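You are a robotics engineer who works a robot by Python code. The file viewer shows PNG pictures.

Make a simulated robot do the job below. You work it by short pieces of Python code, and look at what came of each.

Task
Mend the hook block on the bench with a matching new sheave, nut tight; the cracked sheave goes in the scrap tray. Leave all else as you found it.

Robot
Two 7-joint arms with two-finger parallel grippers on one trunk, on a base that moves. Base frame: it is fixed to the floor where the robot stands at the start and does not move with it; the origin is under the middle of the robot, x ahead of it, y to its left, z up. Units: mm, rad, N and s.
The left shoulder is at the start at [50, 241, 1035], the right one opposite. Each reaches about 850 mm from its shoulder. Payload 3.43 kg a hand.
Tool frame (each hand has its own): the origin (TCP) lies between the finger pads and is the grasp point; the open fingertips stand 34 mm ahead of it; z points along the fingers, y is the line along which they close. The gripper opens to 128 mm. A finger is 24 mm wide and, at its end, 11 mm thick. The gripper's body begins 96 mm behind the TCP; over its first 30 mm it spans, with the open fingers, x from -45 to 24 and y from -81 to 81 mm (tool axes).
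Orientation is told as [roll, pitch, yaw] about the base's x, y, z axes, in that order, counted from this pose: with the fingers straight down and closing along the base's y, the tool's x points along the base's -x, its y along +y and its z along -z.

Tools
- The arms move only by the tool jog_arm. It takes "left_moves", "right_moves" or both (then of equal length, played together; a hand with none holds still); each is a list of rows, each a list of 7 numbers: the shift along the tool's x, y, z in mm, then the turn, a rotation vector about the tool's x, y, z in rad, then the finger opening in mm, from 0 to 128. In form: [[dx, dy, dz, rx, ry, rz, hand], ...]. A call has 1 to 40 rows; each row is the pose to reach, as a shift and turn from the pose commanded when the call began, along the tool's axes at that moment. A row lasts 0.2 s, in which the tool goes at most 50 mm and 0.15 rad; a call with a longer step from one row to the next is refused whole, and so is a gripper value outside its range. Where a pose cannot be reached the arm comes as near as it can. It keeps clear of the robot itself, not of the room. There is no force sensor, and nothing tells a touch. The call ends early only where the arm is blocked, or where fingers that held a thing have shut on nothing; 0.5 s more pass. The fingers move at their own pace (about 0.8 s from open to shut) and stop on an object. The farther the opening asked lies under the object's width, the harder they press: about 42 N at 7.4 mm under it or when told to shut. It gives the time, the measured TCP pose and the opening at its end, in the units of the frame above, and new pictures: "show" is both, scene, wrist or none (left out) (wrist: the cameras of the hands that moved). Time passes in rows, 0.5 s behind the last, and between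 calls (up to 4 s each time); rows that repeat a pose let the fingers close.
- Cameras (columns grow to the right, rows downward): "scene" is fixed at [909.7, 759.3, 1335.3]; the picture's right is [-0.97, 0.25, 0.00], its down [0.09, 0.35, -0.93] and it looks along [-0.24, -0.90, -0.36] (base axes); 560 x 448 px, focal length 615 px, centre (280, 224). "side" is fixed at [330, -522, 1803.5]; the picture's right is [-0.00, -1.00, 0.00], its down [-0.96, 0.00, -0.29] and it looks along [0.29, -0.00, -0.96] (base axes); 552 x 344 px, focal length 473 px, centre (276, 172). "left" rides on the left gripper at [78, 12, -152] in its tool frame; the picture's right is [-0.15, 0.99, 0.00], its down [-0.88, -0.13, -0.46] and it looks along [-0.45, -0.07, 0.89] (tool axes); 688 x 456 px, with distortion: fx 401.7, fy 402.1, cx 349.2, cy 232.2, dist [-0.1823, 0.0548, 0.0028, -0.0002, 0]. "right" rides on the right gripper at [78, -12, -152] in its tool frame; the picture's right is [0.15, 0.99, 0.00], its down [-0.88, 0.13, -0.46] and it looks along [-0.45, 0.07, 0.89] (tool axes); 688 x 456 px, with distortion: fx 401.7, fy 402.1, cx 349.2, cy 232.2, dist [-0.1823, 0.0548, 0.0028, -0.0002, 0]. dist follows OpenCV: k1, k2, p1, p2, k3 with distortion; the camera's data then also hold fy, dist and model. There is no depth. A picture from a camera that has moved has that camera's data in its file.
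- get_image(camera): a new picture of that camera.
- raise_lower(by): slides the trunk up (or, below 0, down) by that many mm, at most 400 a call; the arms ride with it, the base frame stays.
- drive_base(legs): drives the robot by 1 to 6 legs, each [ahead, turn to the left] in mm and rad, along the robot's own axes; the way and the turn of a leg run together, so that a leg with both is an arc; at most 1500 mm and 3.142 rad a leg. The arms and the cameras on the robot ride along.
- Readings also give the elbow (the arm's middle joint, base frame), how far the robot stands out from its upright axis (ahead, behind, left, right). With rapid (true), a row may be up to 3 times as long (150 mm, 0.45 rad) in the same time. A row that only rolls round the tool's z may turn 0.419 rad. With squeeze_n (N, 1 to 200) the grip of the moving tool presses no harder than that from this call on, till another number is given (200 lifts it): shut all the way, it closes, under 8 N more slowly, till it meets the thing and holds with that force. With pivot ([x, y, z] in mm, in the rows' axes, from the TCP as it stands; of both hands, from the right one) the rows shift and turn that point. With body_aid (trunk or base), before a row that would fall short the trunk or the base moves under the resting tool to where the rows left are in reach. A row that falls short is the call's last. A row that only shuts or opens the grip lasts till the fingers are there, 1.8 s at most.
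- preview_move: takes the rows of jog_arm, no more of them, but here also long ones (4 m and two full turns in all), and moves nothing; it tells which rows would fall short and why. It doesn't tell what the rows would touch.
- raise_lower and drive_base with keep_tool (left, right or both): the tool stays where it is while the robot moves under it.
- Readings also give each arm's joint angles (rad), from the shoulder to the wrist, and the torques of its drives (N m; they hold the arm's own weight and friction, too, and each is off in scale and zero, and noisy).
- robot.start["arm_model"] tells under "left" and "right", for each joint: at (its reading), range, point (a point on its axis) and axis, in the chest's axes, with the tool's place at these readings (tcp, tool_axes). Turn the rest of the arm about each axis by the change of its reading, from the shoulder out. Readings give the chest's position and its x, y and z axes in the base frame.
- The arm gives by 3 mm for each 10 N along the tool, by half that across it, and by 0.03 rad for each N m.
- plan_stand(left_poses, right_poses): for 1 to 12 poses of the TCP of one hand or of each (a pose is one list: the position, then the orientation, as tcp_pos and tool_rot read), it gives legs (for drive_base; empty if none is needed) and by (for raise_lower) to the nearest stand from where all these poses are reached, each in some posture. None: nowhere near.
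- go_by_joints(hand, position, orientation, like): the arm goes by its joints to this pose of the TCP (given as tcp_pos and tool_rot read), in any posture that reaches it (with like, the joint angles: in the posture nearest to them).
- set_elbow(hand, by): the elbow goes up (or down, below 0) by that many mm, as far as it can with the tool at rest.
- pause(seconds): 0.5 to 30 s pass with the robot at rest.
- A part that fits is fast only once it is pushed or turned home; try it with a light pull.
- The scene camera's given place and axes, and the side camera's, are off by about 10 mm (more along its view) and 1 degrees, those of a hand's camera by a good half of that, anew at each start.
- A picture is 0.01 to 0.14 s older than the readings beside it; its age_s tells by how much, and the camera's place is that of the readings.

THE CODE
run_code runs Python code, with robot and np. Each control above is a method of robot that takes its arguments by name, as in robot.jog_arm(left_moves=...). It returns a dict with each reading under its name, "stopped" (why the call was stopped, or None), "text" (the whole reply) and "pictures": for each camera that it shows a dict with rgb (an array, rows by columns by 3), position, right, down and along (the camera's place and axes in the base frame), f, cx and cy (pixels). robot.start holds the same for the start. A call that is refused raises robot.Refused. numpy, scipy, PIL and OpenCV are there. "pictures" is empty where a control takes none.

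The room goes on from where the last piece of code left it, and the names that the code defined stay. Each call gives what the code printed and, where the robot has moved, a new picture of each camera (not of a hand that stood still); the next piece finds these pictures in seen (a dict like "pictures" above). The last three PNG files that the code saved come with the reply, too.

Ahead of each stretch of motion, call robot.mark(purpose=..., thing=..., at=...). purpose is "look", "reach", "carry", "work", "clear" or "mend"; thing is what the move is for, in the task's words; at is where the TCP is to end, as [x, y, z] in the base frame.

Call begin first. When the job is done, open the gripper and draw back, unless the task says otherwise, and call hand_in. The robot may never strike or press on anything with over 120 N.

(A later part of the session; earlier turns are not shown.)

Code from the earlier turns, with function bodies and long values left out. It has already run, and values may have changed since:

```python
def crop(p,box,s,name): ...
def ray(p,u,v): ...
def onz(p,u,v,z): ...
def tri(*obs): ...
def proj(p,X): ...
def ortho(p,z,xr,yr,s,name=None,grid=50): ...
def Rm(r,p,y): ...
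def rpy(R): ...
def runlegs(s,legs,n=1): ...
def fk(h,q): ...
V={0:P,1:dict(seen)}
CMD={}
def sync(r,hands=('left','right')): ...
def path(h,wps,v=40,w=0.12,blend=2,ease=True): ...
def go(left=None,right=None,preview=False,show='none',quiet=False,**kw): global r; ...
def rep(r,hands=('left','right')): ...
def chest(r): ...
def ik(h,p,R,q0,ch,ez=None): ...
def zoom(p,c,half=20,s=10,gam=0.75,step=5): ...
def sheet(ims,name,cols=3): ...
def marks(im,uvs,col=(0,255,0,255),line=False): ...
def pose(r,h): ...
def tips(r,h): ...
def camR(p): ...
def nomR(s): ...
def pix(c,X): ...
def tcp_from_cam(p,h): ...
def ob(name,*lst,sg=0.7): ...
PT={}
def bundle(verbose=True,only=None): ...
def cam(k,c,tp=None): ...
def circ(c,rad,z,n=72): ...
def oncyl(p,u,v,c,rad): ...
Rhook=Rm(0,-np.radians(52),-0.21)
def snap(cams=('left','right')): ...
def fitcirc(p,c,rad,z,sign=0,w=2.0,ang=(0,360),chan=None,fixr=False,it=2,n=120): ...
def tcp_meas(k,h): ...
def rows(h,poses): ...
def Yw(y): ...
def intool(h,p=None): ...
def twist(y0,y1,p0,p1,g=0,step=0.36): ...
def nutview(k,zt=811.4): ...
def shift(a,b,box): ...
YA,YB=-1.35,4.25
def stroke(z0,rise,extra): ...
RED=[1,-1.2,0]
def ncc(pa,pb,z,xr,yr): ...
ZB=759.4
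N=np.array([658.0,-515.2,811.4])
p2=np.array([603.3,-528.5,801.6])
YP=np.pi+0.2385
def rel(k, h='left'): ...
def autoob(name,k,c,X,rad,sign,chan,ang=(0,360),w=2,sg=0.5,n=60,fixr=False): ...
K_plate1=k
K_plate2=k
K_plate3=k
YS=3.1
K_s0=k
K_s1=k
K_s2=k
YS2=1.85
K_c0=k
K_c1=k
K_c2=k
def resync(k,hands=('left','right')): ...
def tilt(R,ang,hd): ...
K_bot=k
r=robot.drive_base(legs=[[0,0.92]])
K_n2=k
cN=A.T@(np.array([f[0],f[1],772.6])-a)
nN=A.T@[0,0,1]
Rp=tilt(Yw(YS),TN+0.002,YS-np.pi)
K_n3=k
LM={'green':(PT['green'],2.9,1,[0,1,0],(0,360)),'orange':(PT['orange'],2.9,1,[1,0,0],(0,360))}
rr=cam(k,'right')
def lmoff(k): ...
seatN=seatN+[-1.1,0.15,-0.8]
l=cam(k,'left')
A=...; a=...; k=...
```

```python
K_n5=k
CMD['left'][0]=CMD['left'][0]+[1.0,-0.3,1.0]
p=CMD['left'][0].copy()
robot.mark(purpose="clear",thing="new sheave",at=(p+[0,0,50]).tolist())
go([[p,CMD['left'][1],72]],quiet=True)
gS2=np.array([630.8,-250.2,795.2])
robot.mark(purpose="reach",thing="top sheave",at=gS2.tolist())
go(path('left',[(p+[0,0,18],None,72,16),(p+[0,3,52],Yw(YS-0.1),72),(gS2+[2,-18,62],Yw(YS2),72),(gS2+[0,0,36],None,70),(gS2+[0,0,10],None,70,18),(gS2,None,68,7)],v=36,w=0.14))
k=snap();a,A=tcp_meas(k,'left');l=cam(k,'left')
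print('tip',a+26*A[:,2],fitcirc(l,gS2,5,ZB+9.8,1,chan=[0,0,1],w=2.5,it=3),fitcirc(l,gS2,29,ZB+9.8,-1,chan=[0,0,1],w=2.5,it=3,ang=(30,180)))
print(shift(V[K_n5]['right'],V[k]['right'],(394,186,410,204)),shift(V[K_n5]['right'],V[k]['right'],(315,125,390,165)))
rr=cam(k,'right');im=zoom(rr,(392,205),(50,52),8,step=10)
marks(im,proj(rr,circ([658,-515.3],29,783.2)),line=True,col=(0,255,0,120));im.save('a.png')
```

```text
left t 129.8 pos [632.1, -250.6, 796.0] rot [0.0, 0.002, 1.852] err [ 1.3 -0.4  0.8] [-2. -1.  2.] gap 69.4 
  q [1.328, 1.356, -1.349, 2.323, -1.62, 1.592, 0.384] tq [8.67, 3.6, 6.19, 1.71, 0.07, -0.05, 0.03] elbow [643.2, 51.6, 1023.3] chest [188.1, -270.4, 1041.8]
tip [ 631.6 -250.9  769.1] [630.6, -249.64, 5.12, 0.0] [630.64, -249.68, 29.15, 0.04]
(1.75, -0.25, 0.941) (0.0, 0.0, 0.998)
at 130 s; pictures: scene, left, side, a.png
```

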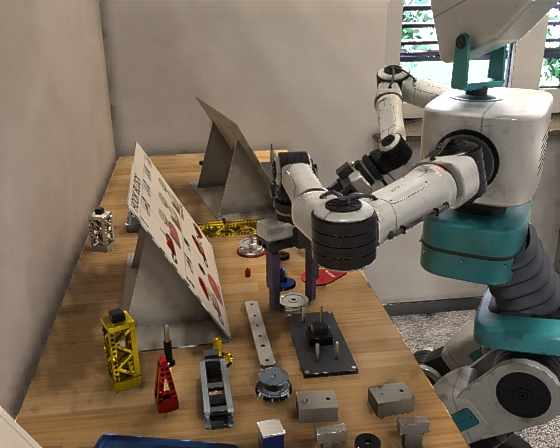

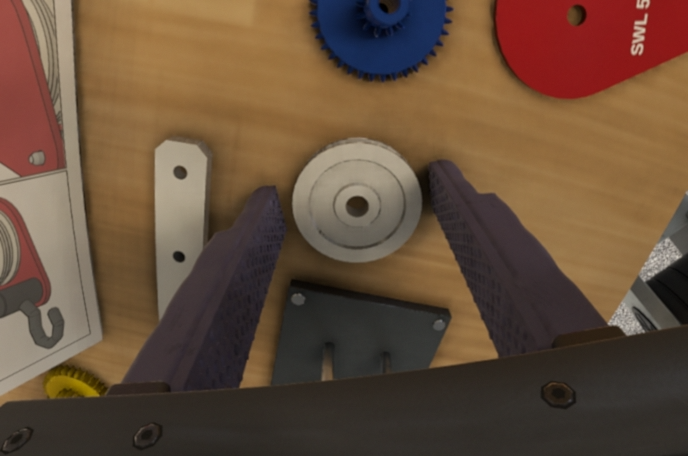

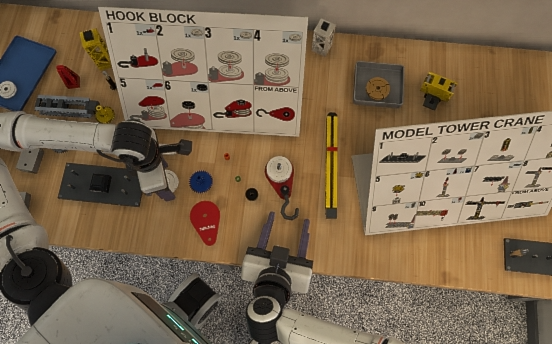

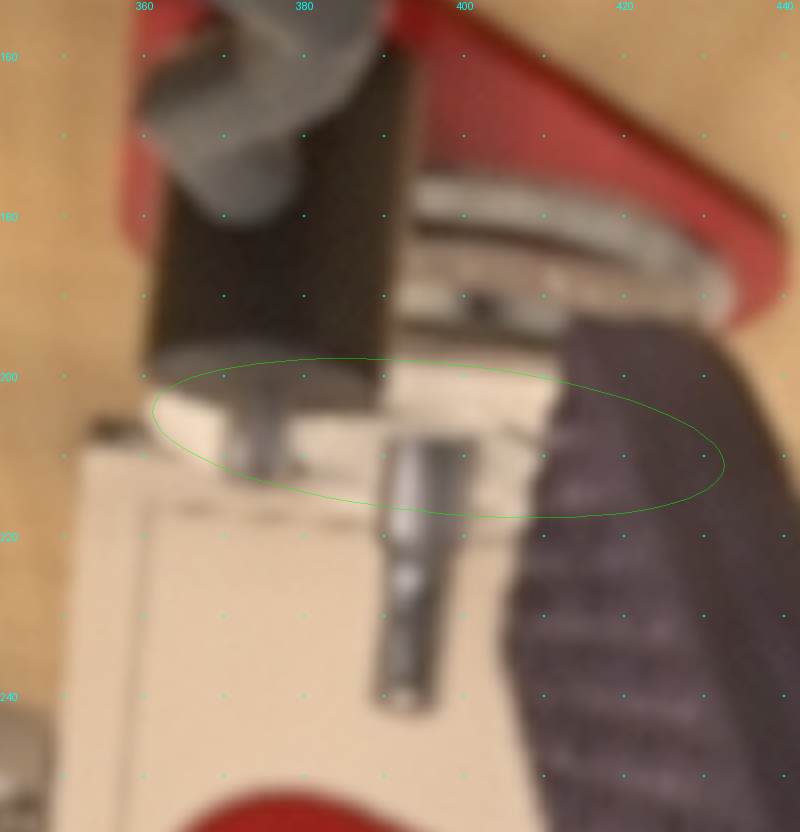

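```python
gS2=gS2+[-0.9,0.9,0]
go([[gS2,Yw(YS2),62],[gS2,Yw(YS2),0],[gS2,Yw(YS2),0]])
k=snap(('left',));K_t0=k;l=cam(k,'left');a,A=tcp_meas(k,'left')
f=fitcirc(l,gS2,5,ZB+9.8,1,chan=[0,0,1],w=2.5,it=3);print(f)
cT=A.T@(np.array([f[0],f[1],ZB+9.8])-a);nT=A.T@[0,0,1];print('in hand',cT.round(2).tolist(),nT.round(4).tolist())
assert 54<r['left_finger_gap']<59
seatT=np.array([658.1,-515.3,792.8])-Yw(YS)@cT
robot.mark(purpose="carry",thing="top sheave",at=seatT.tolist())
go(path('left',[(gS2+[0,0,16],None,0,14),(gS2+[1,-4,62],Yw(2.0),0),(seatT+[-1,16,44],Yw(YS),0),(seatT+[0,0,37],None,0,12)],v=36,w=0.14))
k=snap();a,A=tcp_meas(k,'left');l=cam(k,'left')
print(shift(V[K_t0]['left'],V[k]['left'],(325,225,390,253)),'held',a+A@cT,'pin',np.array([657.6,-515.1])+lmoff(k),(A@nT).round(4).tolist())
print('sheave below',fitcirc(l,N,29.1,783,-1,chan=[0,1,0],w=1.5,it=3,ang=(-50,50),fixr=True),'plate',fitcirc(l,N,34.7,763.4,-1,chan=[.5,-1,0],ang=[(-85,85)],w=2,it=3))
```

```text
left t 130.9 pos [630.8, -250.1, 794.2] rot [0.0, 0.002, 1.852] err [ 0.9 -0.8 -1. ] [-2. -1.  2.] gap 56.6 
  q [1.326, 1.361, -1.349, 2.328, -1.62, 1.592, 0.386] tq [8.94, 2.81, 5.61, 1.55, 0.09, 0.0, 0.08] elbow [645.9, 50.9, 1024.9] chest [188.1, -270.4, 1041.8]
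[630.94, -249.15, 5.11, 0.0]
in hand [-0.05, -0.03, 25.15] [0.0024, 0.0, -1.0]
left t 134.2 pos [658.1, -516.1, 856.0] rot [0.002, 0.006, 3.1] err [-0.  -0.8  1.1] [-2. -6. -0.] gap 56.6 
  q [1.578, 0.454, -1.417, 1.449, -1.59, 1.728, 1.669] tq [18.88, 1.73, 7.9, 1.38, 0.07, -0.05, 0.07] elbow [676.4, -220.1, 1045.6] chest [189.5, -270.8, 1040.8]
(-0.25, 0.125, 0.896) held [ 659.3 -515.8  830.3] pin [ 658.6 -514.9] [-0.004, 0.0002, 1.0]
sheave below [659.9, -515.2, 29.1, 0.21] plate [660.07, -515.38, 34.4, 0.09]
at 134 s; pictures: scene, left, side
```

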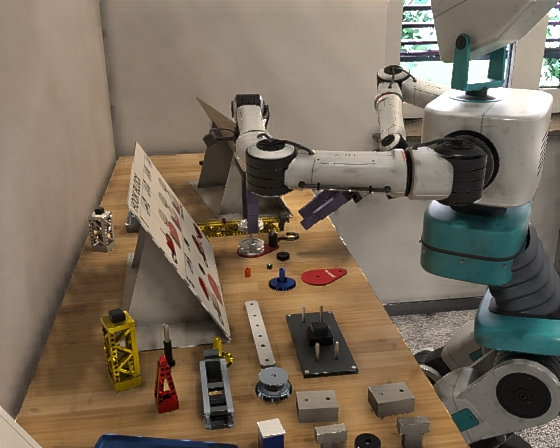

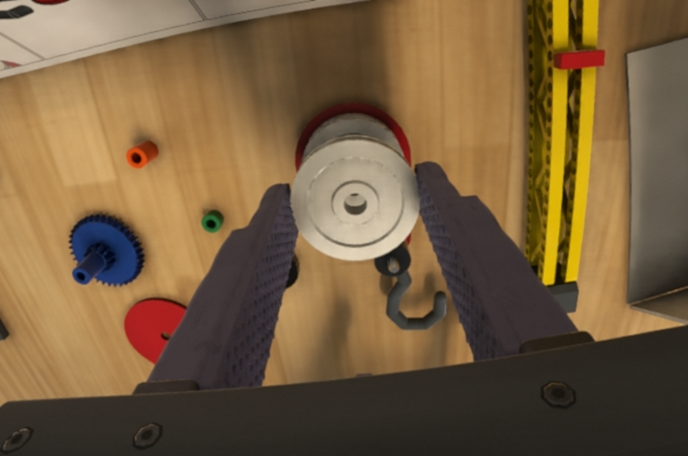

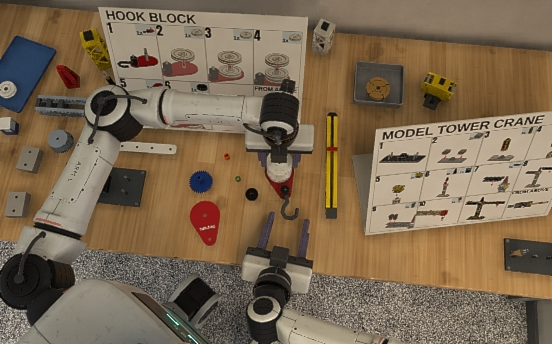

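```python
seatT=seatT+[-0.1,0.5,-0.3]
go([[seatT+[0,0,d],Yw(YS),0] for d in(34.5,31,28,25.5,22,19,17)])
k=snap();a,A=tcp_meas(k,'left');l=cam(k,'left')
print('held',a+A@cT,'pin',np.array([657.6,-515.1])+lmoff(k))
sheet([zoom(V[k]['left'],(355,205),(35,35),9,step=10,gam=1)]+[zoom(V[k]['right'],(392,230),(50,52),6,step=10)],'a.png')
```

```text
left t 135.8 pos [657.8, -515.6, 834.7] rot [0.002, 0.004, 3.1] err [-0.2 -0.8  0.1] [-2. -4. -0.] gap 56.6 
  q [1.543, 0.461, -1.433, 1.464, -1.613, 1.695, 1.672] tq [18.98, 1.8, 7.48, 1.53, 0.07, -0.02, 0.07] elbow [682.2, -215.9, 1035.2] chest [189.5, -270.8, 1040.8]
held [ 658.3 -515.2  809.1] pin [ 658.6 -515.8]
at 136 s; pictures: scene, left, side, a.png
```

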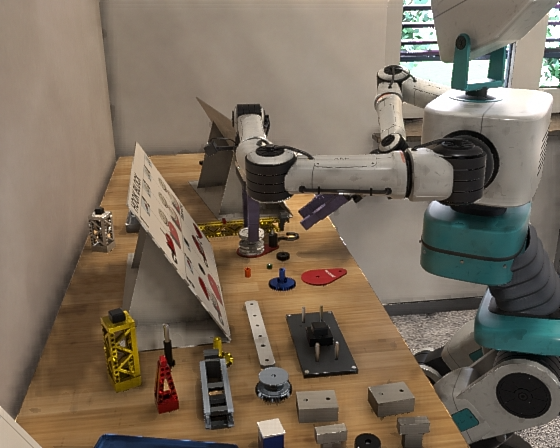

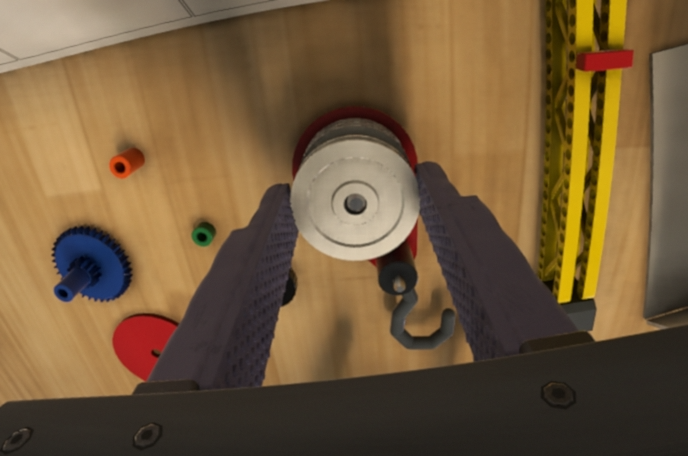

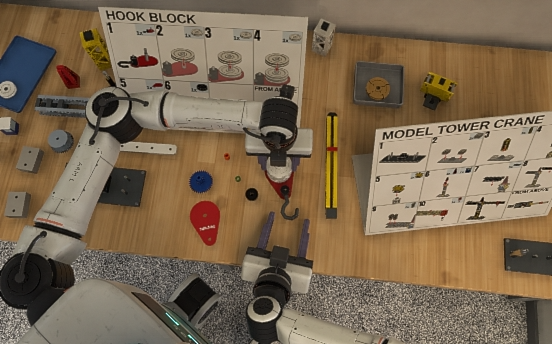

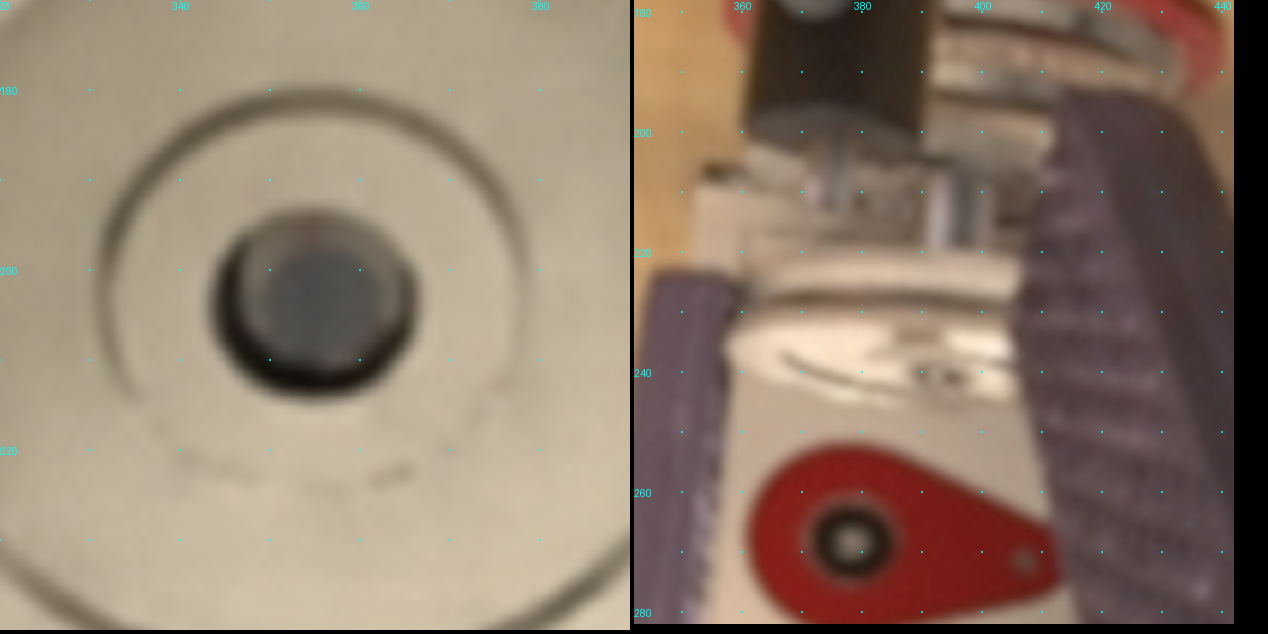

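```python
d=onz(l,355.6,202,809.1)-onz(l,355,203.7,809.1);print(d)
seatT=seatT+d
go([[seatT+[0,0,d],Yw(YS),0] for d in(15.5,13.5,11.5,9.5,7,4,1.5,0,-0.5)])
k=snap();a,A=tcp_meas(k,'left');print('held',a+A@cT);K_t1=k
print(shift(V[K_t0]['left'],V[k]['left'],(325,238,390,253)),shift(V[K_n3]['right'],V[k]['right'],(315,125,390,165)))
rr=cam(k,'right');im=zoom(rr,(392,205),(50,52),6,step=10)
marks(im,proj(rr,circ([658,-515.3],29,793)),line=True,col=(0,255,0,120))
sheet([zoom(V[k]['left'],(355,205),(70,70),4.5,step=10,gam=1),im],'a.png')
```

```text
[ 0.8 -0.4  0. ]
left t 137.7 pos [660.2, -515.8, 819.4] rot [0.002, 0.004, 3.1] err [ 1.4 -0.6  2.3] [-2. -4. -0.] gap 56.6 
  q [1.517, 0.463, -1.445, 1.461, -1.634, 1.667, 1.665] tq [17.82, 1.23, 6.9, 1.29, -0.06, -0.1, 0.02] elbow [682.6, -217.5, 1029.2] chest [189.4, -270.7, 1040.9]
held [ 659.9 -515.7  793.9]
(-0.5, 0.125, 0.935) (0.5, 0.75, 0.985)
at 138 s; pictures: scene, left, side, a.png
```

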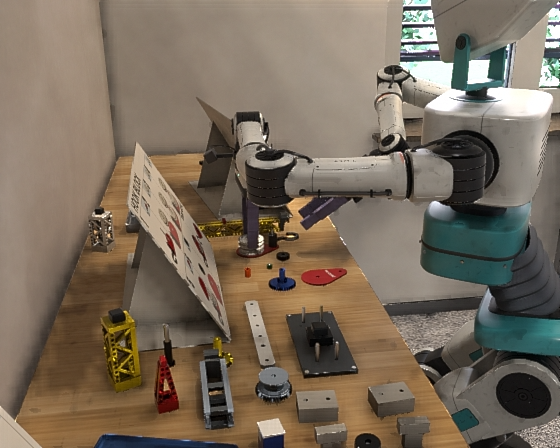

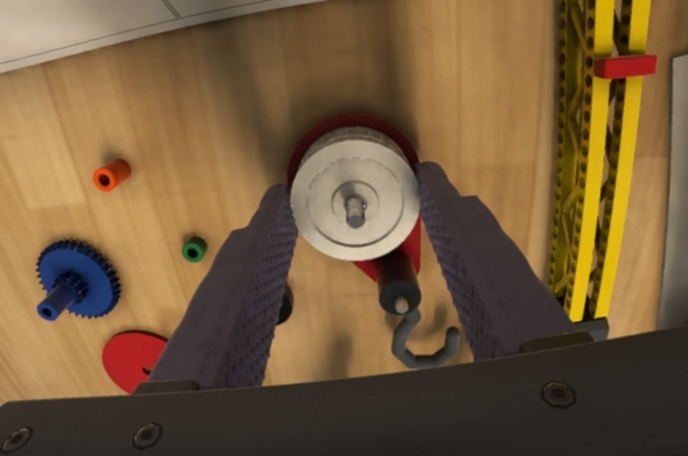

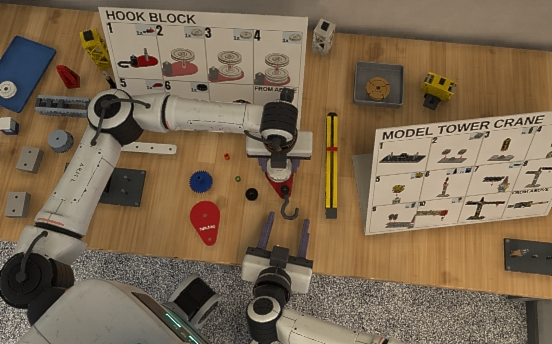

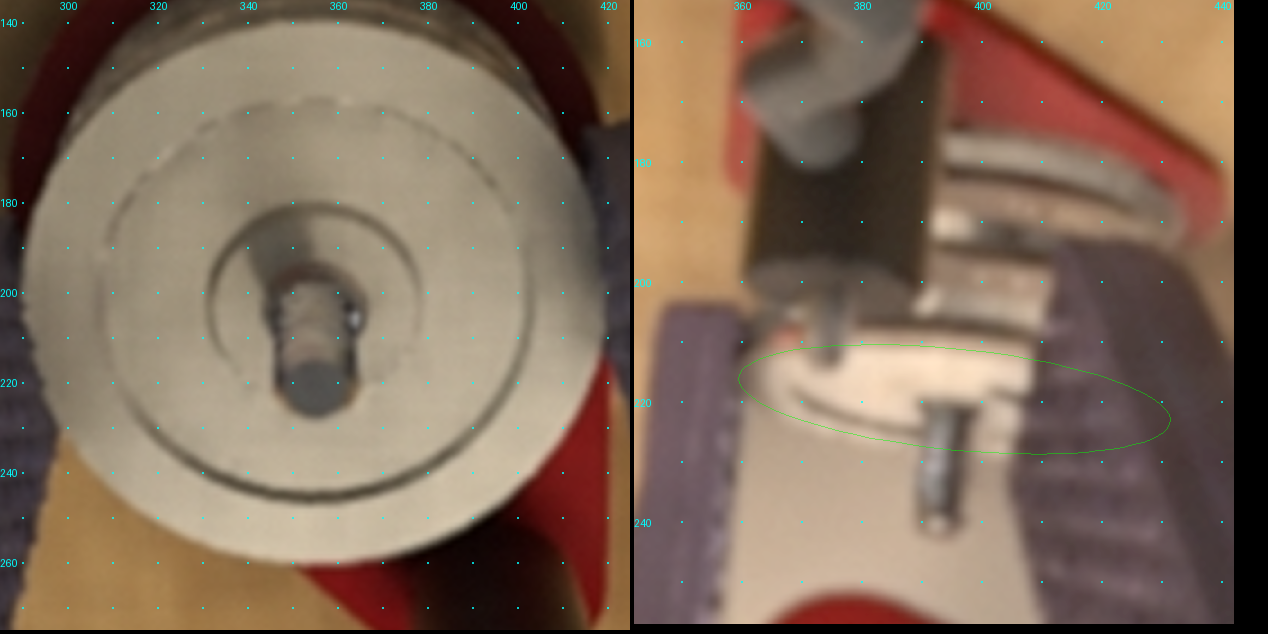

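```python
p=CMD['left'][0].copy()
robot.mark(purpose="clear",thing="top sheave",at=(p+[0,0,40]).tolist())
go([[p+[0,0,0.5],CMD['left'][1],72]],quiet=True)
k=snap();K_t2=k;l=cam(k,'left')
print('pins',fitcirc(l,[659,-515.4],3,810.5,1,w=1.5,it=3,ang=(100,260),fixr=True),fitcirc(l,p2+[1,0,0],10.7,793.4,1,chan=[1,0,0],ang=[(50,170),(240,320)],w=2,it=3),'sheave',fitcirc(l,[659,-515.4],29,793,-1,chan=[0,0,1],w=2,it=3,ang=(100,270)),lmoff(k))
l16=cam(K_plate3,'left');f=fitcirc(l16,[550.3,-345],4.2,ZB+4,1,chan=RED,w=2,it=3);print('plate hole',f)
gP2=np.array([f[0]-0.6,f[1]+0.3,793.9])
robot.mark(purpose="reach",thing="top plate of the hook block",at=gP2.tolist())
go(path('left',[(p+[0,0,16],None,72,16),(p+[-3,5,42],None,76),(gP2+[25,-30,58],Yw(YP),84),(gP2+[0,0,32],None,84),(gP2+[0,0,9],None,82,18),(gP2,None,80,6)],v=36,w=0.14))
k=snap(('left',));a,A=tcp_meas(k,'left');l=cam(k,'left')
h1=fitcirc(l,[550.3,-345],4.2,ZB+4,1,chan=RED,w=2.5,it=3);h2=fitcirc(l,[550.3-54.7,-345-13.3],3.2,ZB+4,1,chan=RED,w=2.5,it=3)
print('tip',a+34*A[:,2],h1,h2,np.arctan2(h1[1]-h2[1],h1[0]-h2[0]),rpy(A)[2]+np.pi,shift(V[K_plate2]['left'],V[k]['left'],(322,243,404,272)))
```

```text
pins [659.08, -515.48, 3.0, 0.15] [605.41, -527.84, 10.86, 0.07] sheave [659.36, -515.36, 29.09, 0.05] [0.9 0.4]
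plate hole [550.97, -344.8, 4.2, 0.01]
left t 141.2 pos [551.1, -345.0, 793.2] rot [-0.001, -0.001, -2.906] err [ 0.7 -0.5 -0.7] [ 1.  1. -3.] gap 80.3 
  q [1.398, 0.908, -1.426, 2.325, -1.642, 1.649, 2.356] tq [12.6, 1.32, 5.7, 1.87, 0.27, -0.1, 0.03] elbow [691.2, -79.3, 1008.6] chest [189.4, -270.8, 1040.9]
tip [ 551.2 -344.7  759.3] [552.36, -344.69, 4.19, 0.05] [498.09, -357.8, 2.99, 0.04] 0.2370288762187478 0.23648265277407532 (0.625, -1.625, 0.993)
at 141 s; pictures: scene, left, side
```

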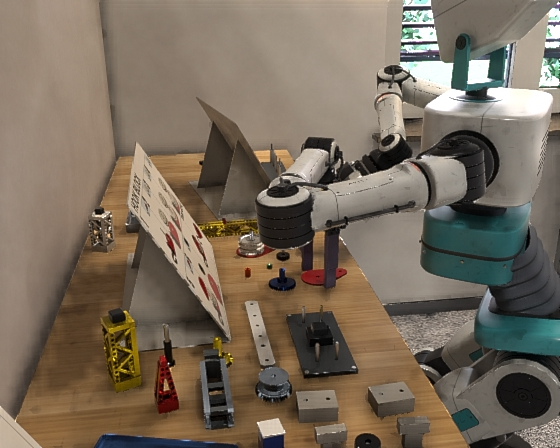

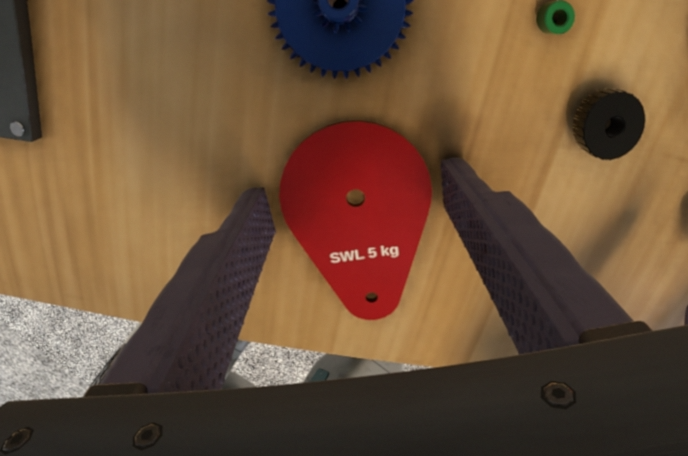

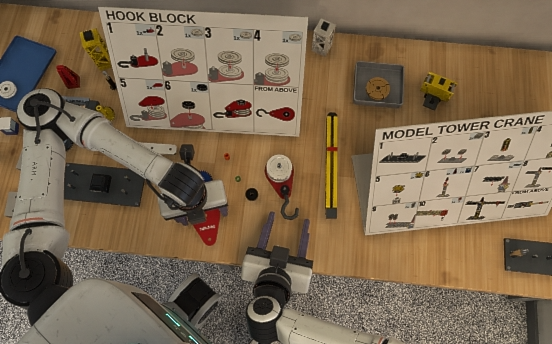

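```python
gP2=gP2+[0.6,0.1,0.4]
go([[gP2,Yw(YP),74],[gP2,Yw(YP),0],[gP2,Yw(YP),0]])
k=snap(('left',));K_p0=k;a,A=tcp_meas(k,'left');l=cam(k,'left')
h1=fitcirc(l,h1,4.2,ZB+4,1,chan=RED,w=2.5,it=3);h2=fitcirc(l,h2,3.0,ZB+4,1,chan=RED,w=2.5,it=3)
cP1=A.T@(np.array([h1[0],h1[1],ZB+4])-a);cP2=A.T@(np.array([h2[0],h2[1],ZB+4])-a);print(cP1.round(2).tolist(),cP2.round(2).tolist())
assert 66<r['left_finger_gap']<71
seatP=np.array([658.9,-515.4,797.4])-Yw(YP)@cP1
robot.mark(purpose="carry",thing="top plate of the hook block",at=seatP.tolist())
go(path('left',[(gP2+[0,0,14],None,0,12),(gP2+[4,-6,58],None,0,28),(seatP+[-12,20,31],None,0),(seatP+[0,0,25],None,0,14)],v=32))
k=snap();K_p1=k;a,A=tcp_meas(k,'left');l=cam(k,'left')
print(shift(V[K_p0]['left'],V[k]['left'],(322,243,404,272)),shift(V[K_plate2]['left'],V[k]['left'],(322,243,404,272)))
print('holes',a+A@cP1,a+A@cP2,'lm',lmoff(k),'base plate',fitcirc(l,N,34.4,763.4,-1,chan=[.5,-1,0],ang=[(-45,70)],w=2.5,it=3,fixr=True))
l0=cam(K_plate2,'left');print('ref',tcp_meas(K_plate2,'left')[0],a,lmoff(K_plate2),fitcirc(l0,N,34.4,763.4,-1,chan=[.5,-1,0],ang=[(-45,70)],w=2.5,it=3,fixr=True))
sheet([zoom(V[j]['left'],c,22,9,step=5,gam=.6) for j in(K_plate2,k) for c in((355,199),(370,299))]+[zoom(V[k]['right'],(385,232),(40,40),5,step=10)],'a.png',2)
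```

```text
left t 142.7 pos [552.5, -344.8, 794.4] rot [0.001, -0.001, -2.906] err [ 1.5 -0.4  0.1] [-1.  1. -3.] gap 69.1 
  q [1.398, 0.909, -1.424, 2.323, -1.642, 1.649, 2.353] tq [12.2, 2.07, 5.9, 2.0, 0.07, 0.08, 0.06] elbow [688.7, -76.9, 1006.7] chest [189.5, -270.8, 1040.8]
[-0.03, -0.01, 30.59] [-56.03, -0.15, 30.6]
left t 145.5 pos [658.6, -515.9, 852.7] rot [-0.001, -0.001, -2.906] err [-0.3 -0.5 -0.3] [ 1.  1. -3.] gap 69.1 
  q [1.581, 0.454, -1.41, 1.445, -1.583, 1.735, 1.939] tq [20.68, 1.14, 8.44, 1.68, 0.07, -0.11, 0.11] elbow [677.2, -219.0, 1042.1] chest [189.1, -271.7, 1034.5]
(0.0, 0.0, 0.999) (0.125, 0.0, 0.995)
holes [ 658.9 -515.8  822.1] [ 604.4 -528.7  822. ] lm [ 0.5 -0.6] base plate [659.97, -515.68, 34.4, 0.06]
ref [ 657.1 -515.4  851.7] [ 658.9 -515.8  852.7] [ 0.1 -0. ] [658.34, -514.99, 34.4, 0.1]
at 145 s; pictures: scene, left, side, a.png
```

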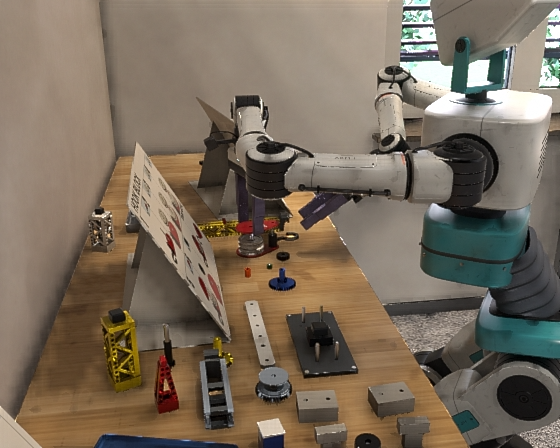

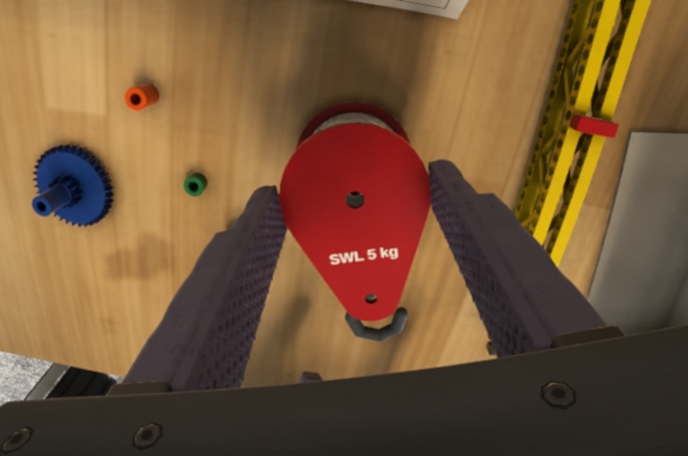

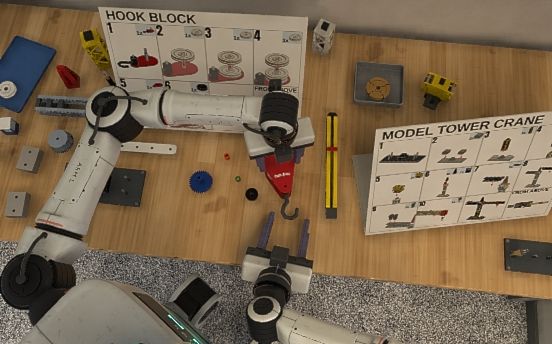

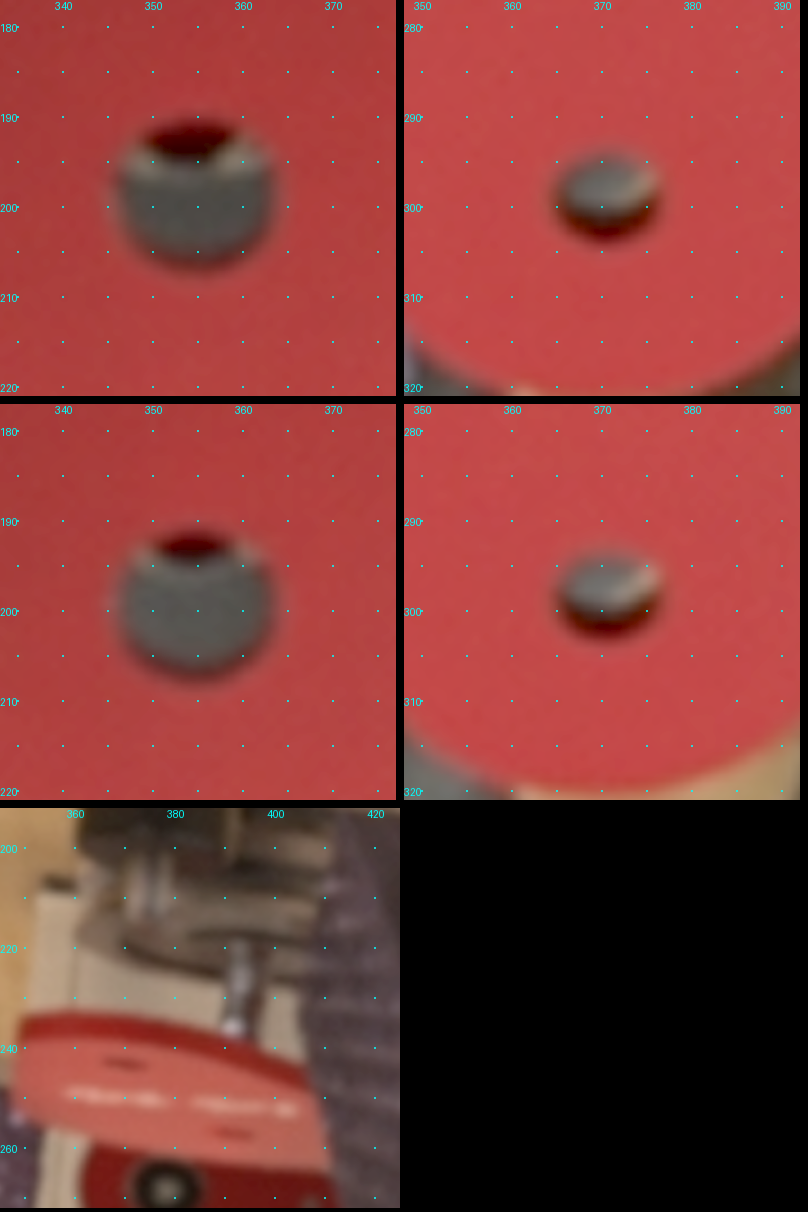

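```python
print('hook',shift(V[K_plate2]['left'],V[k]['left'],(356,326,398,346)),'base',shift(V[K_plate2]['left'],V[k]['left'],(315,96,392,113)))
seatP=seatP+[0.0,-0.1,0]
go([[seatP+[0,0,d],Yw(YP),0] for d in(23,20,18,16.5,15,13,10.5)])
k=snap();K_p2=k;a,A=tcp_meas(k,'left');l=cam(k,'left')
print(shift(V[K_p0]['left'],V[k]['left'],(322,243,404,272)),'holes',a+A@cP1,a+A@cP2)
exp=proj(l,[*(a+A@cP2)[:2],802.3]);print(exp)
sheet([zoom(V[k]['left'],(355,199),22,9,gam=.6),marks(zoom(V[k]['left'],(370,299),22,9,gam=.6),proj(l,circ(a+A@cP2,2,802.3)),line=True,col=(0,255,0,120)),zoom(V[k]['right'],(385,222),(33,33),6,step=10)],'a.png')
```

```text
hook (1.25, -0.625, 0.926) base (0.5, -0.125, 0.988)
left t 147.1 pos [659.6, -516.1, 838.9] rot [-0.001, 0.001, -2.906] err [ 0.7 -0.6  0.4] [ 1. -1. -3.] gap 69.1 
  q [1.557, 0.456, -1.422, 1.449, -1.602, 1.71, 1.939] tq [20.09, 2.12, 8.13, 1.59, 0.14, -0.11, 0.08] elbow [678.4, -219.9, 1035.0] chest [189.2, -271.8, 1034.5]
(0.0, 0.0, 0.999) holes [ 659.8 -516.2  807.2] [ 605.3 -529.1  807.1]
[[370.1 292.9]]
at 147 s; pictures: scene, left, side, a.png
```

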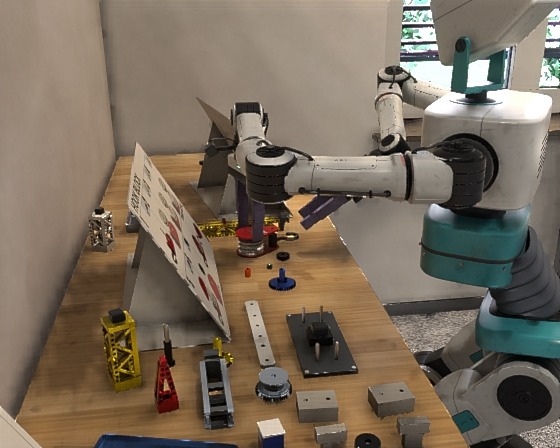

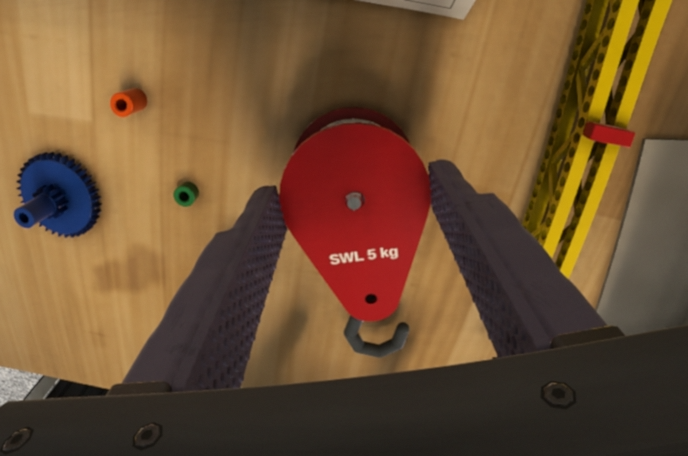

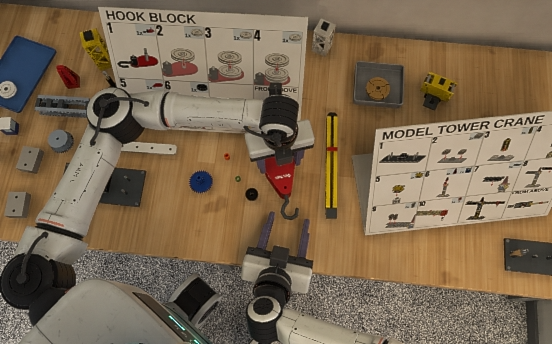

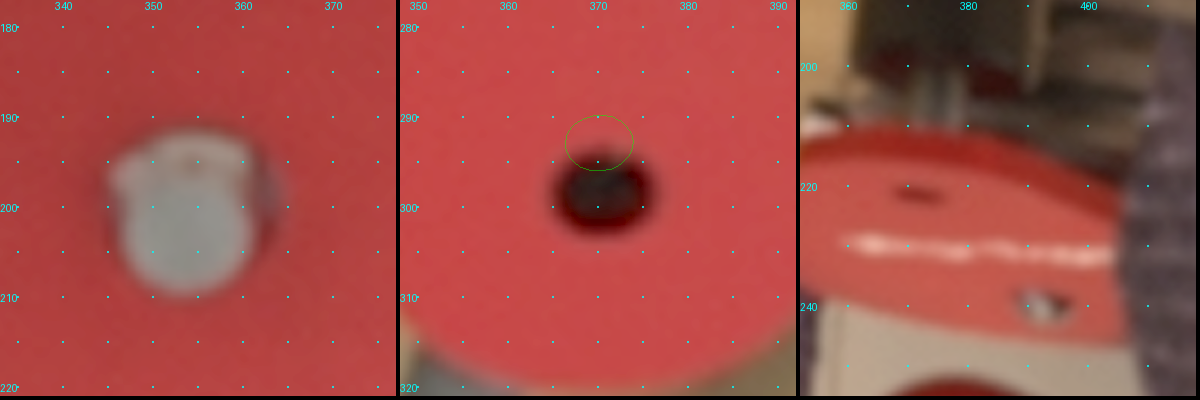

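```python
seatP=seatP+[-0.1,0.6,0];YP2=YP-0.003
go([[seatP+[0,0,d],Yw(YP2),0] for d in(10,8.5,7,5,3,1,0,-1.2)])
k=snap();K_p3=k;a,A=tcp_meas(k,'left');l=cam(k,'left')
print(shift(V[K_p0]['left'],V[k]['left'],(322,243,404,272)),'holes',a+A@cP1,a+A@cP2)
sheet([zoom(V[j]['left'],c,22,9,gam=.7) for j in (K_plate1,k) for c in((355,203),(370,301))]+[zoom(V[k]['right'],(385,212),(33,33),6,step=10),zoom(V[2]['right'],(372,200),(33,33),6,step=10)],'a.png',2)
```

```text
left t 148.9 pos [660.0, -515.5, 828.7] rot [-0.001, -0.003, -2.906] err [ 1.2 -0.6  1.9] [0. 3. 0.] gap 69.1 
  q [1.539, 0.461, -1.429, 1.456, -1.613, 1.693, 1.939] tq [17.5, 1.68, 7.3, 1.95, -0.02, -0.15, 0.1] elbow [681.0, -218.8, 1025.3] chest [189.0, -271.6, 1034.6]
(0.0, 0.125, 0.998) holes [ 659.3 -515.7  797. ] [ 604.8 -528.7  797.1]
at 149 s; pictures: scene, left, side, a.png
```

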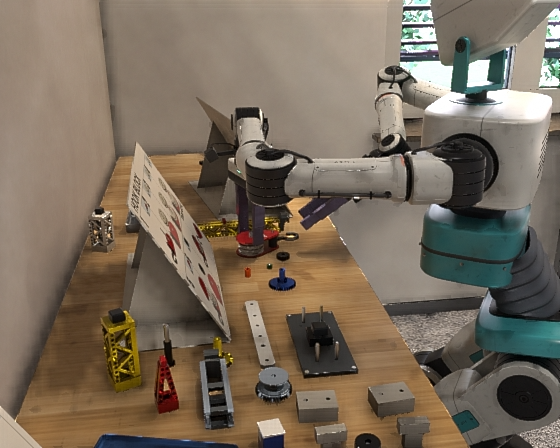

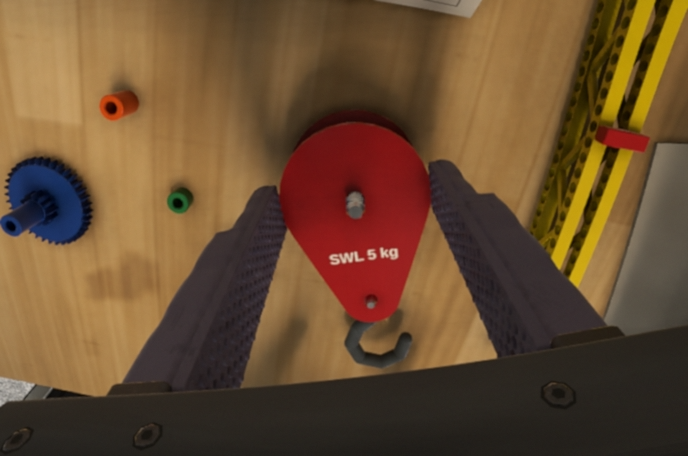

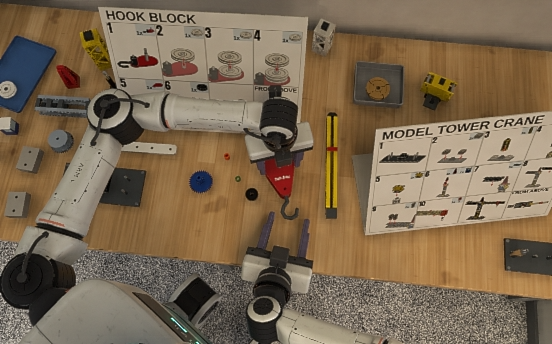

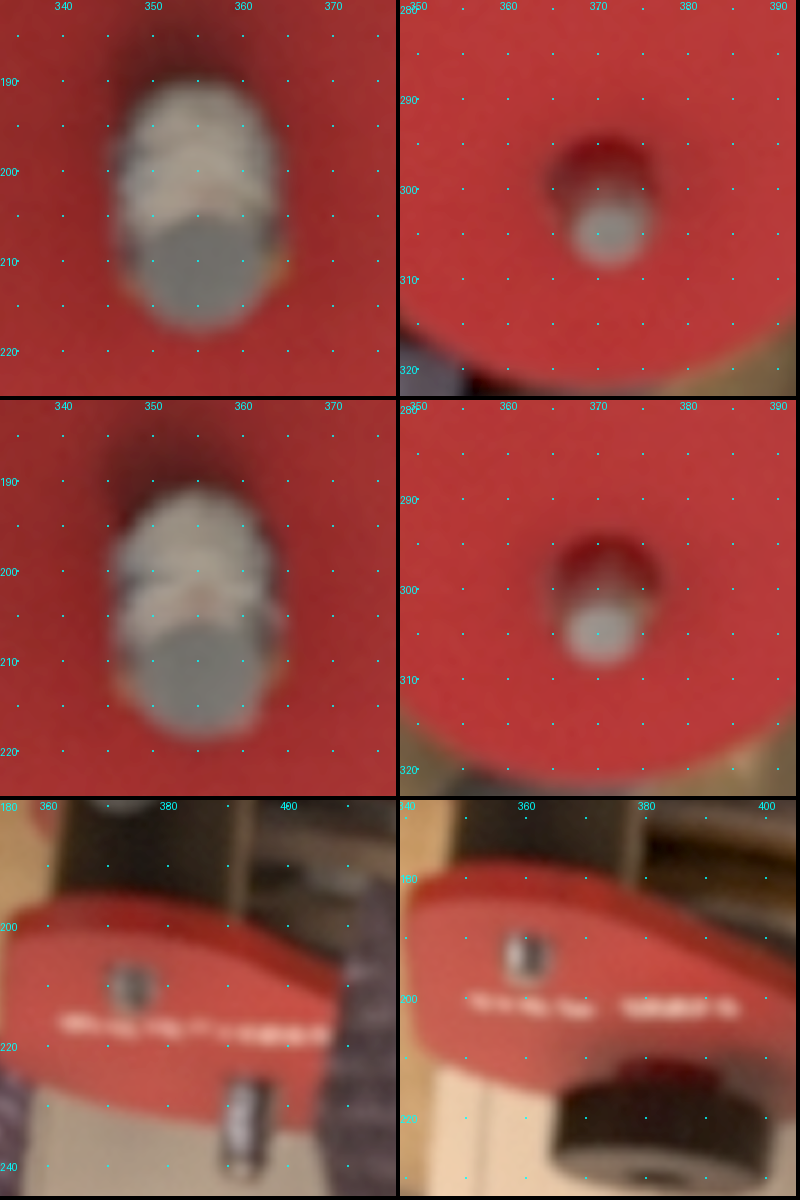

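```python
f=fitcirc(cam(K_p0,'left'),[600,-452],14.7,ZB+14.2,1,chan=[1,0,0],w=3,it=3,ang=(150,330));print('nut',f)
gN2=np.array([f[0]-0.6,f[1]+0.3,795.8])
gH2=np.array([542.3,-536.3,794.8])
p=CMD['left'][0].copy()
robot.mark(purpose="clear",thing="top plate of the hook block",at=(p+[0,0,28]).tolist())
go([[p+[0,0,1],CMD['left'][1],84]],quiet=True)
robot.mark(purpose="reach",thing="nut",at=gN2.tolist())
pl=path('left',[(p+[0,0,24],None,82,14),(p+[-14,18,30],None,62),(gN2+[4,-2,42],Yw(3.35),44),(gN2+[0,0,12],None,42,18),(gN2,None,42,7)],v=26)
pr=path('right',[(gH2+[-6,1.5,12],Rhook,62),(gH2,Rhook,56)],v=12)
pr+=[[gH2,Rhook,46],[gH2,Rhook,0]]
go(pl,pr,preview=True);go(pl,pr)
k=snap();K_u0=k;a,A=tcp_meas(k,'left');l=cam(k,'left')
print('tcp',a+22*A[:,2],'nut',fitcirc(l,f,14.7,ZB+14.2,1,chan=[1,0,0],w=2.5,it=3,ang=(100,280)),'pin',fitcirc(l,[659,-515.4],3,810.6,0,w=1.5,it=3,ang=(170,350),fixr=True))
print(shift(V[3]['right'],V[k]['right'],(338,242,378,266)))
sheet([zoom(V[j]['right'],(375,250),55,6,step=10) for j in(3,k)],'a.png',2)
```

```text
nut [599.42, -452.19, 14.99, 0.04]
11 rows every row is in reach
left t 152.3 pos [600.4, -452.2, 795.5] rot [-0.001, 0.004, -2.931] err [ 1.6 -0.3 -0.3] [ 2. -4.  2.] gap 43.8 
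  q [1.459, 0.628, -1.443, 1.868, -1.642, 1.658, 2.157] tq [16.16, 2.0, 7.18, 1.43, 0.15, 0.05, 0.1] elbow [690.5, -167.5, 1009.6] chest [189.0, -271.7, 1034.5]
right t 152.3 pos [542.2, -536.1, 796.0] rot [-0.006, -0.907, -0.204] err [-0.1  0.2  1.2] [-3.  1.  1.] gap 40.1 
  q [1.677, 0.335, -2.019, 2.218, -2.726, 1.201, -1.361] tq [11.87, 0.24, 5.39, 0.36, -0.81, 0.23, 0.02] elbow [238.9, -746.9, 1056.1] chest [189.0, -271.7, 1034.5]
tcp [ 600.2 -452.1  773. ] nut [600.0, -452.22, 14.84, 0.05] pin [659.27, -515.7, 3.0, 0.05]
(-0.625, 0.25, 0.997)
at 152 s; pictures: scene, right, left, side, a.png
```

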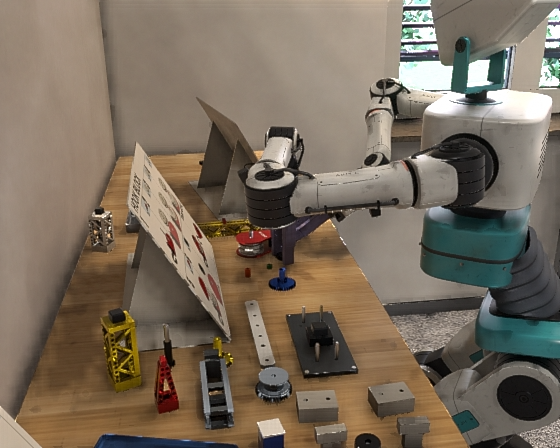

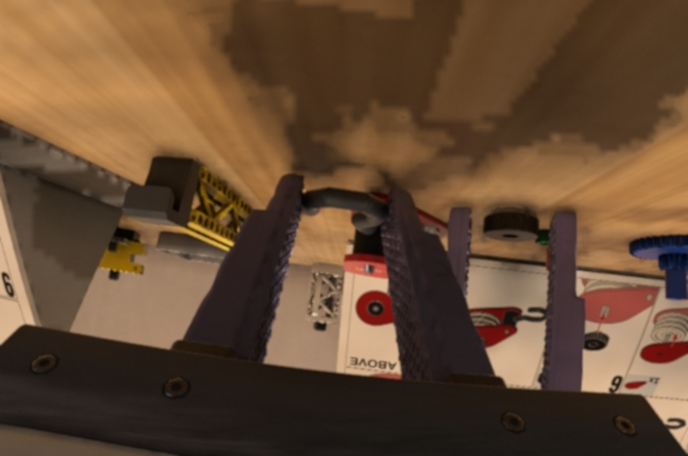

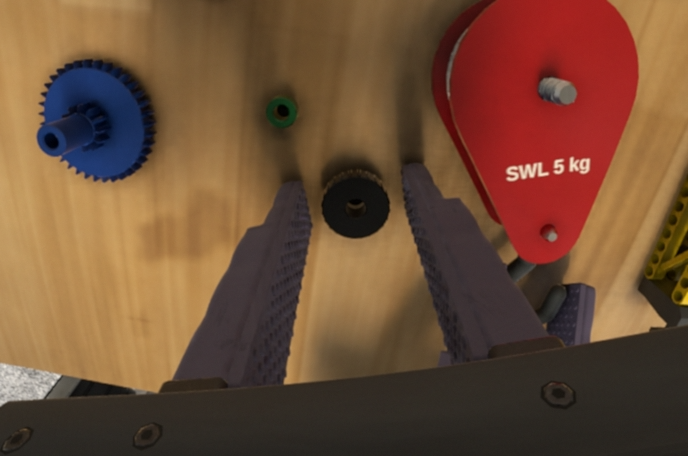

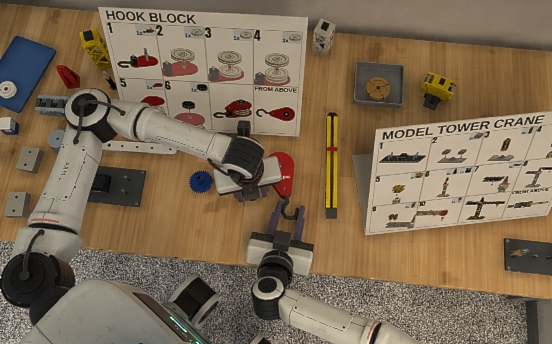

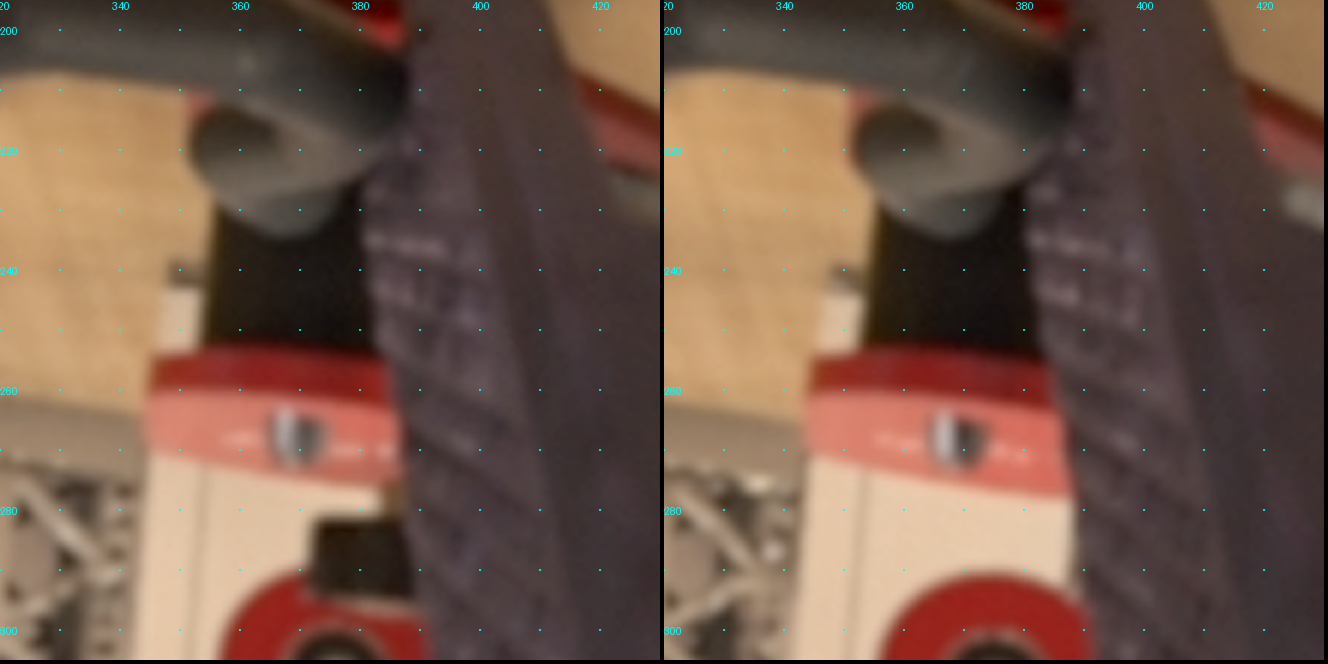

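```python
for nm,box in dict(tip=(556,84,578,110),base=(533,76,550,104),text=(500,155,592,186),pin2=(538,225,558,246),rim=(600,30,645,110),bottomplate=(425,40,446,110)).items(): print(nm,shift(V[12]['left'],V[k]['left'],box))
go([[gN2,Yw(3.35),35],[gN2,Yw(3.35),0],[gN2,Yw(3.35),0]])
assert 26<r['left_finger_gap']<31
k=snap(('left',));K_u1=k;print(nutview(k),nutview(11))
gN=np.array([658.9,-515.4,834.0])
robot.mark(purpose="carry",thing="nut",at=[658.9,-515.4,839])
go(path('left',[(gN2+[0,0,16],None,0,14),(gN2+[6,-6,58],Yw(3.55),0),(gN+[-4,4,23],Yw(YB),0),(gN+[0,0,18],None,0,8)],v=26,w=0.14))
k=snap();K_u2=k;a,A=tcp_meas(k,'left');l=cam(k,'left');print(nutview(k))
for j in (7,10,11,k):
    a,A=tcp_meas(j,'left');l=cam(j,'left');c=a+34*A[:,2]
    f=fitcirc(l,N,34.6,797.2,-1,chan=RED,ang=[(-10,15),(110,125)],w=2.5,it=3,fixr=True,n=240);g=fitcirc(l,N,34.4,763.4,-1,chan=[.5,-1,0],ang=(15,110),w=2.5,it=3,fixr=True)
    print(j,c,np.array(f[:2])-c[:2],np.array(g[:2])-c[:2])
sheet([zoom(V[j]['left'],(355,190),(80,90),4,step=10,gam=.6) for j in(11,k)]+[zoom(V[j]['right'],(375,285),40,8,step=10) for j in(11,k)],'a.png',2)
```

```text
tip (2.25, -2.25, 0.99)
base (1.625, -1.875, 0.967)
text (1.75, -1.875, 0.997)
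pin2 (1.625, -1.25, 0.975)
rim (1.75, -2.125, 0.997)
bottomplate (0.875, -1.5, 0.906)
left t 153.7 pos [600.4, -452.2, 795.5] rot [0.001, 0.005, -2.932] err [ 1.6 -0.3 -0.3] [ 0. -5.  1.] gap 28.5 
  q [1.459, 0.628, -1.443, 1.869, -1.642, 1.658, 2.152] tq [16.83, 1.25, 7.64, 1.61, 0.12, 0.01, 0.05] elbow [690.5, -167.5, 1009.6] chest [189.1, -271.7, 1034.5]
([1.32, 0.02, 14.71, 0.07], [1.43, -0.01, 4.41, 0.18], 0.11) ([1.05, -0.04, 14.57, 0.05], [1.08, -0.01, 4.42, 0.13], 0.03)
left t 156.1 pos [658.4, -515.8, 854.2] rot [0.003, 0.003, -2.036] err [-0.5 -0.4  2.2] [ 1. -4. -3.] gap 28.5 
  q [1.571, 0.452, -1.396, 1.447, -1.597, 1.745, 2.813] tq [18.96, 0.86, 7.1, 1.26, 0.03, -0.05, 0.01] elbow [677.2, -221.6, 1037.3] chest [189.1, -271.7, 1034.5]
([1.36, -0.01, 14.62, 0.08], [1.06, -0.02, 4.44, 0.05], -0.3)
7 [ 657.3 -515.7  801.5] [1.  1.2] [1.1 1.4]
10 [ 658.3 -515.1  804.7] [0.4 0.2] [0.3 0.5]
11 [ 657.4 -514.9  807.9] [0.7 0.5] [0.6 0.8]
50 [ 659.  -516.1  818.8] [0.3 0.2] [0.3 0.4]
at 156 s; pictures: scene, left, side, a.png
```

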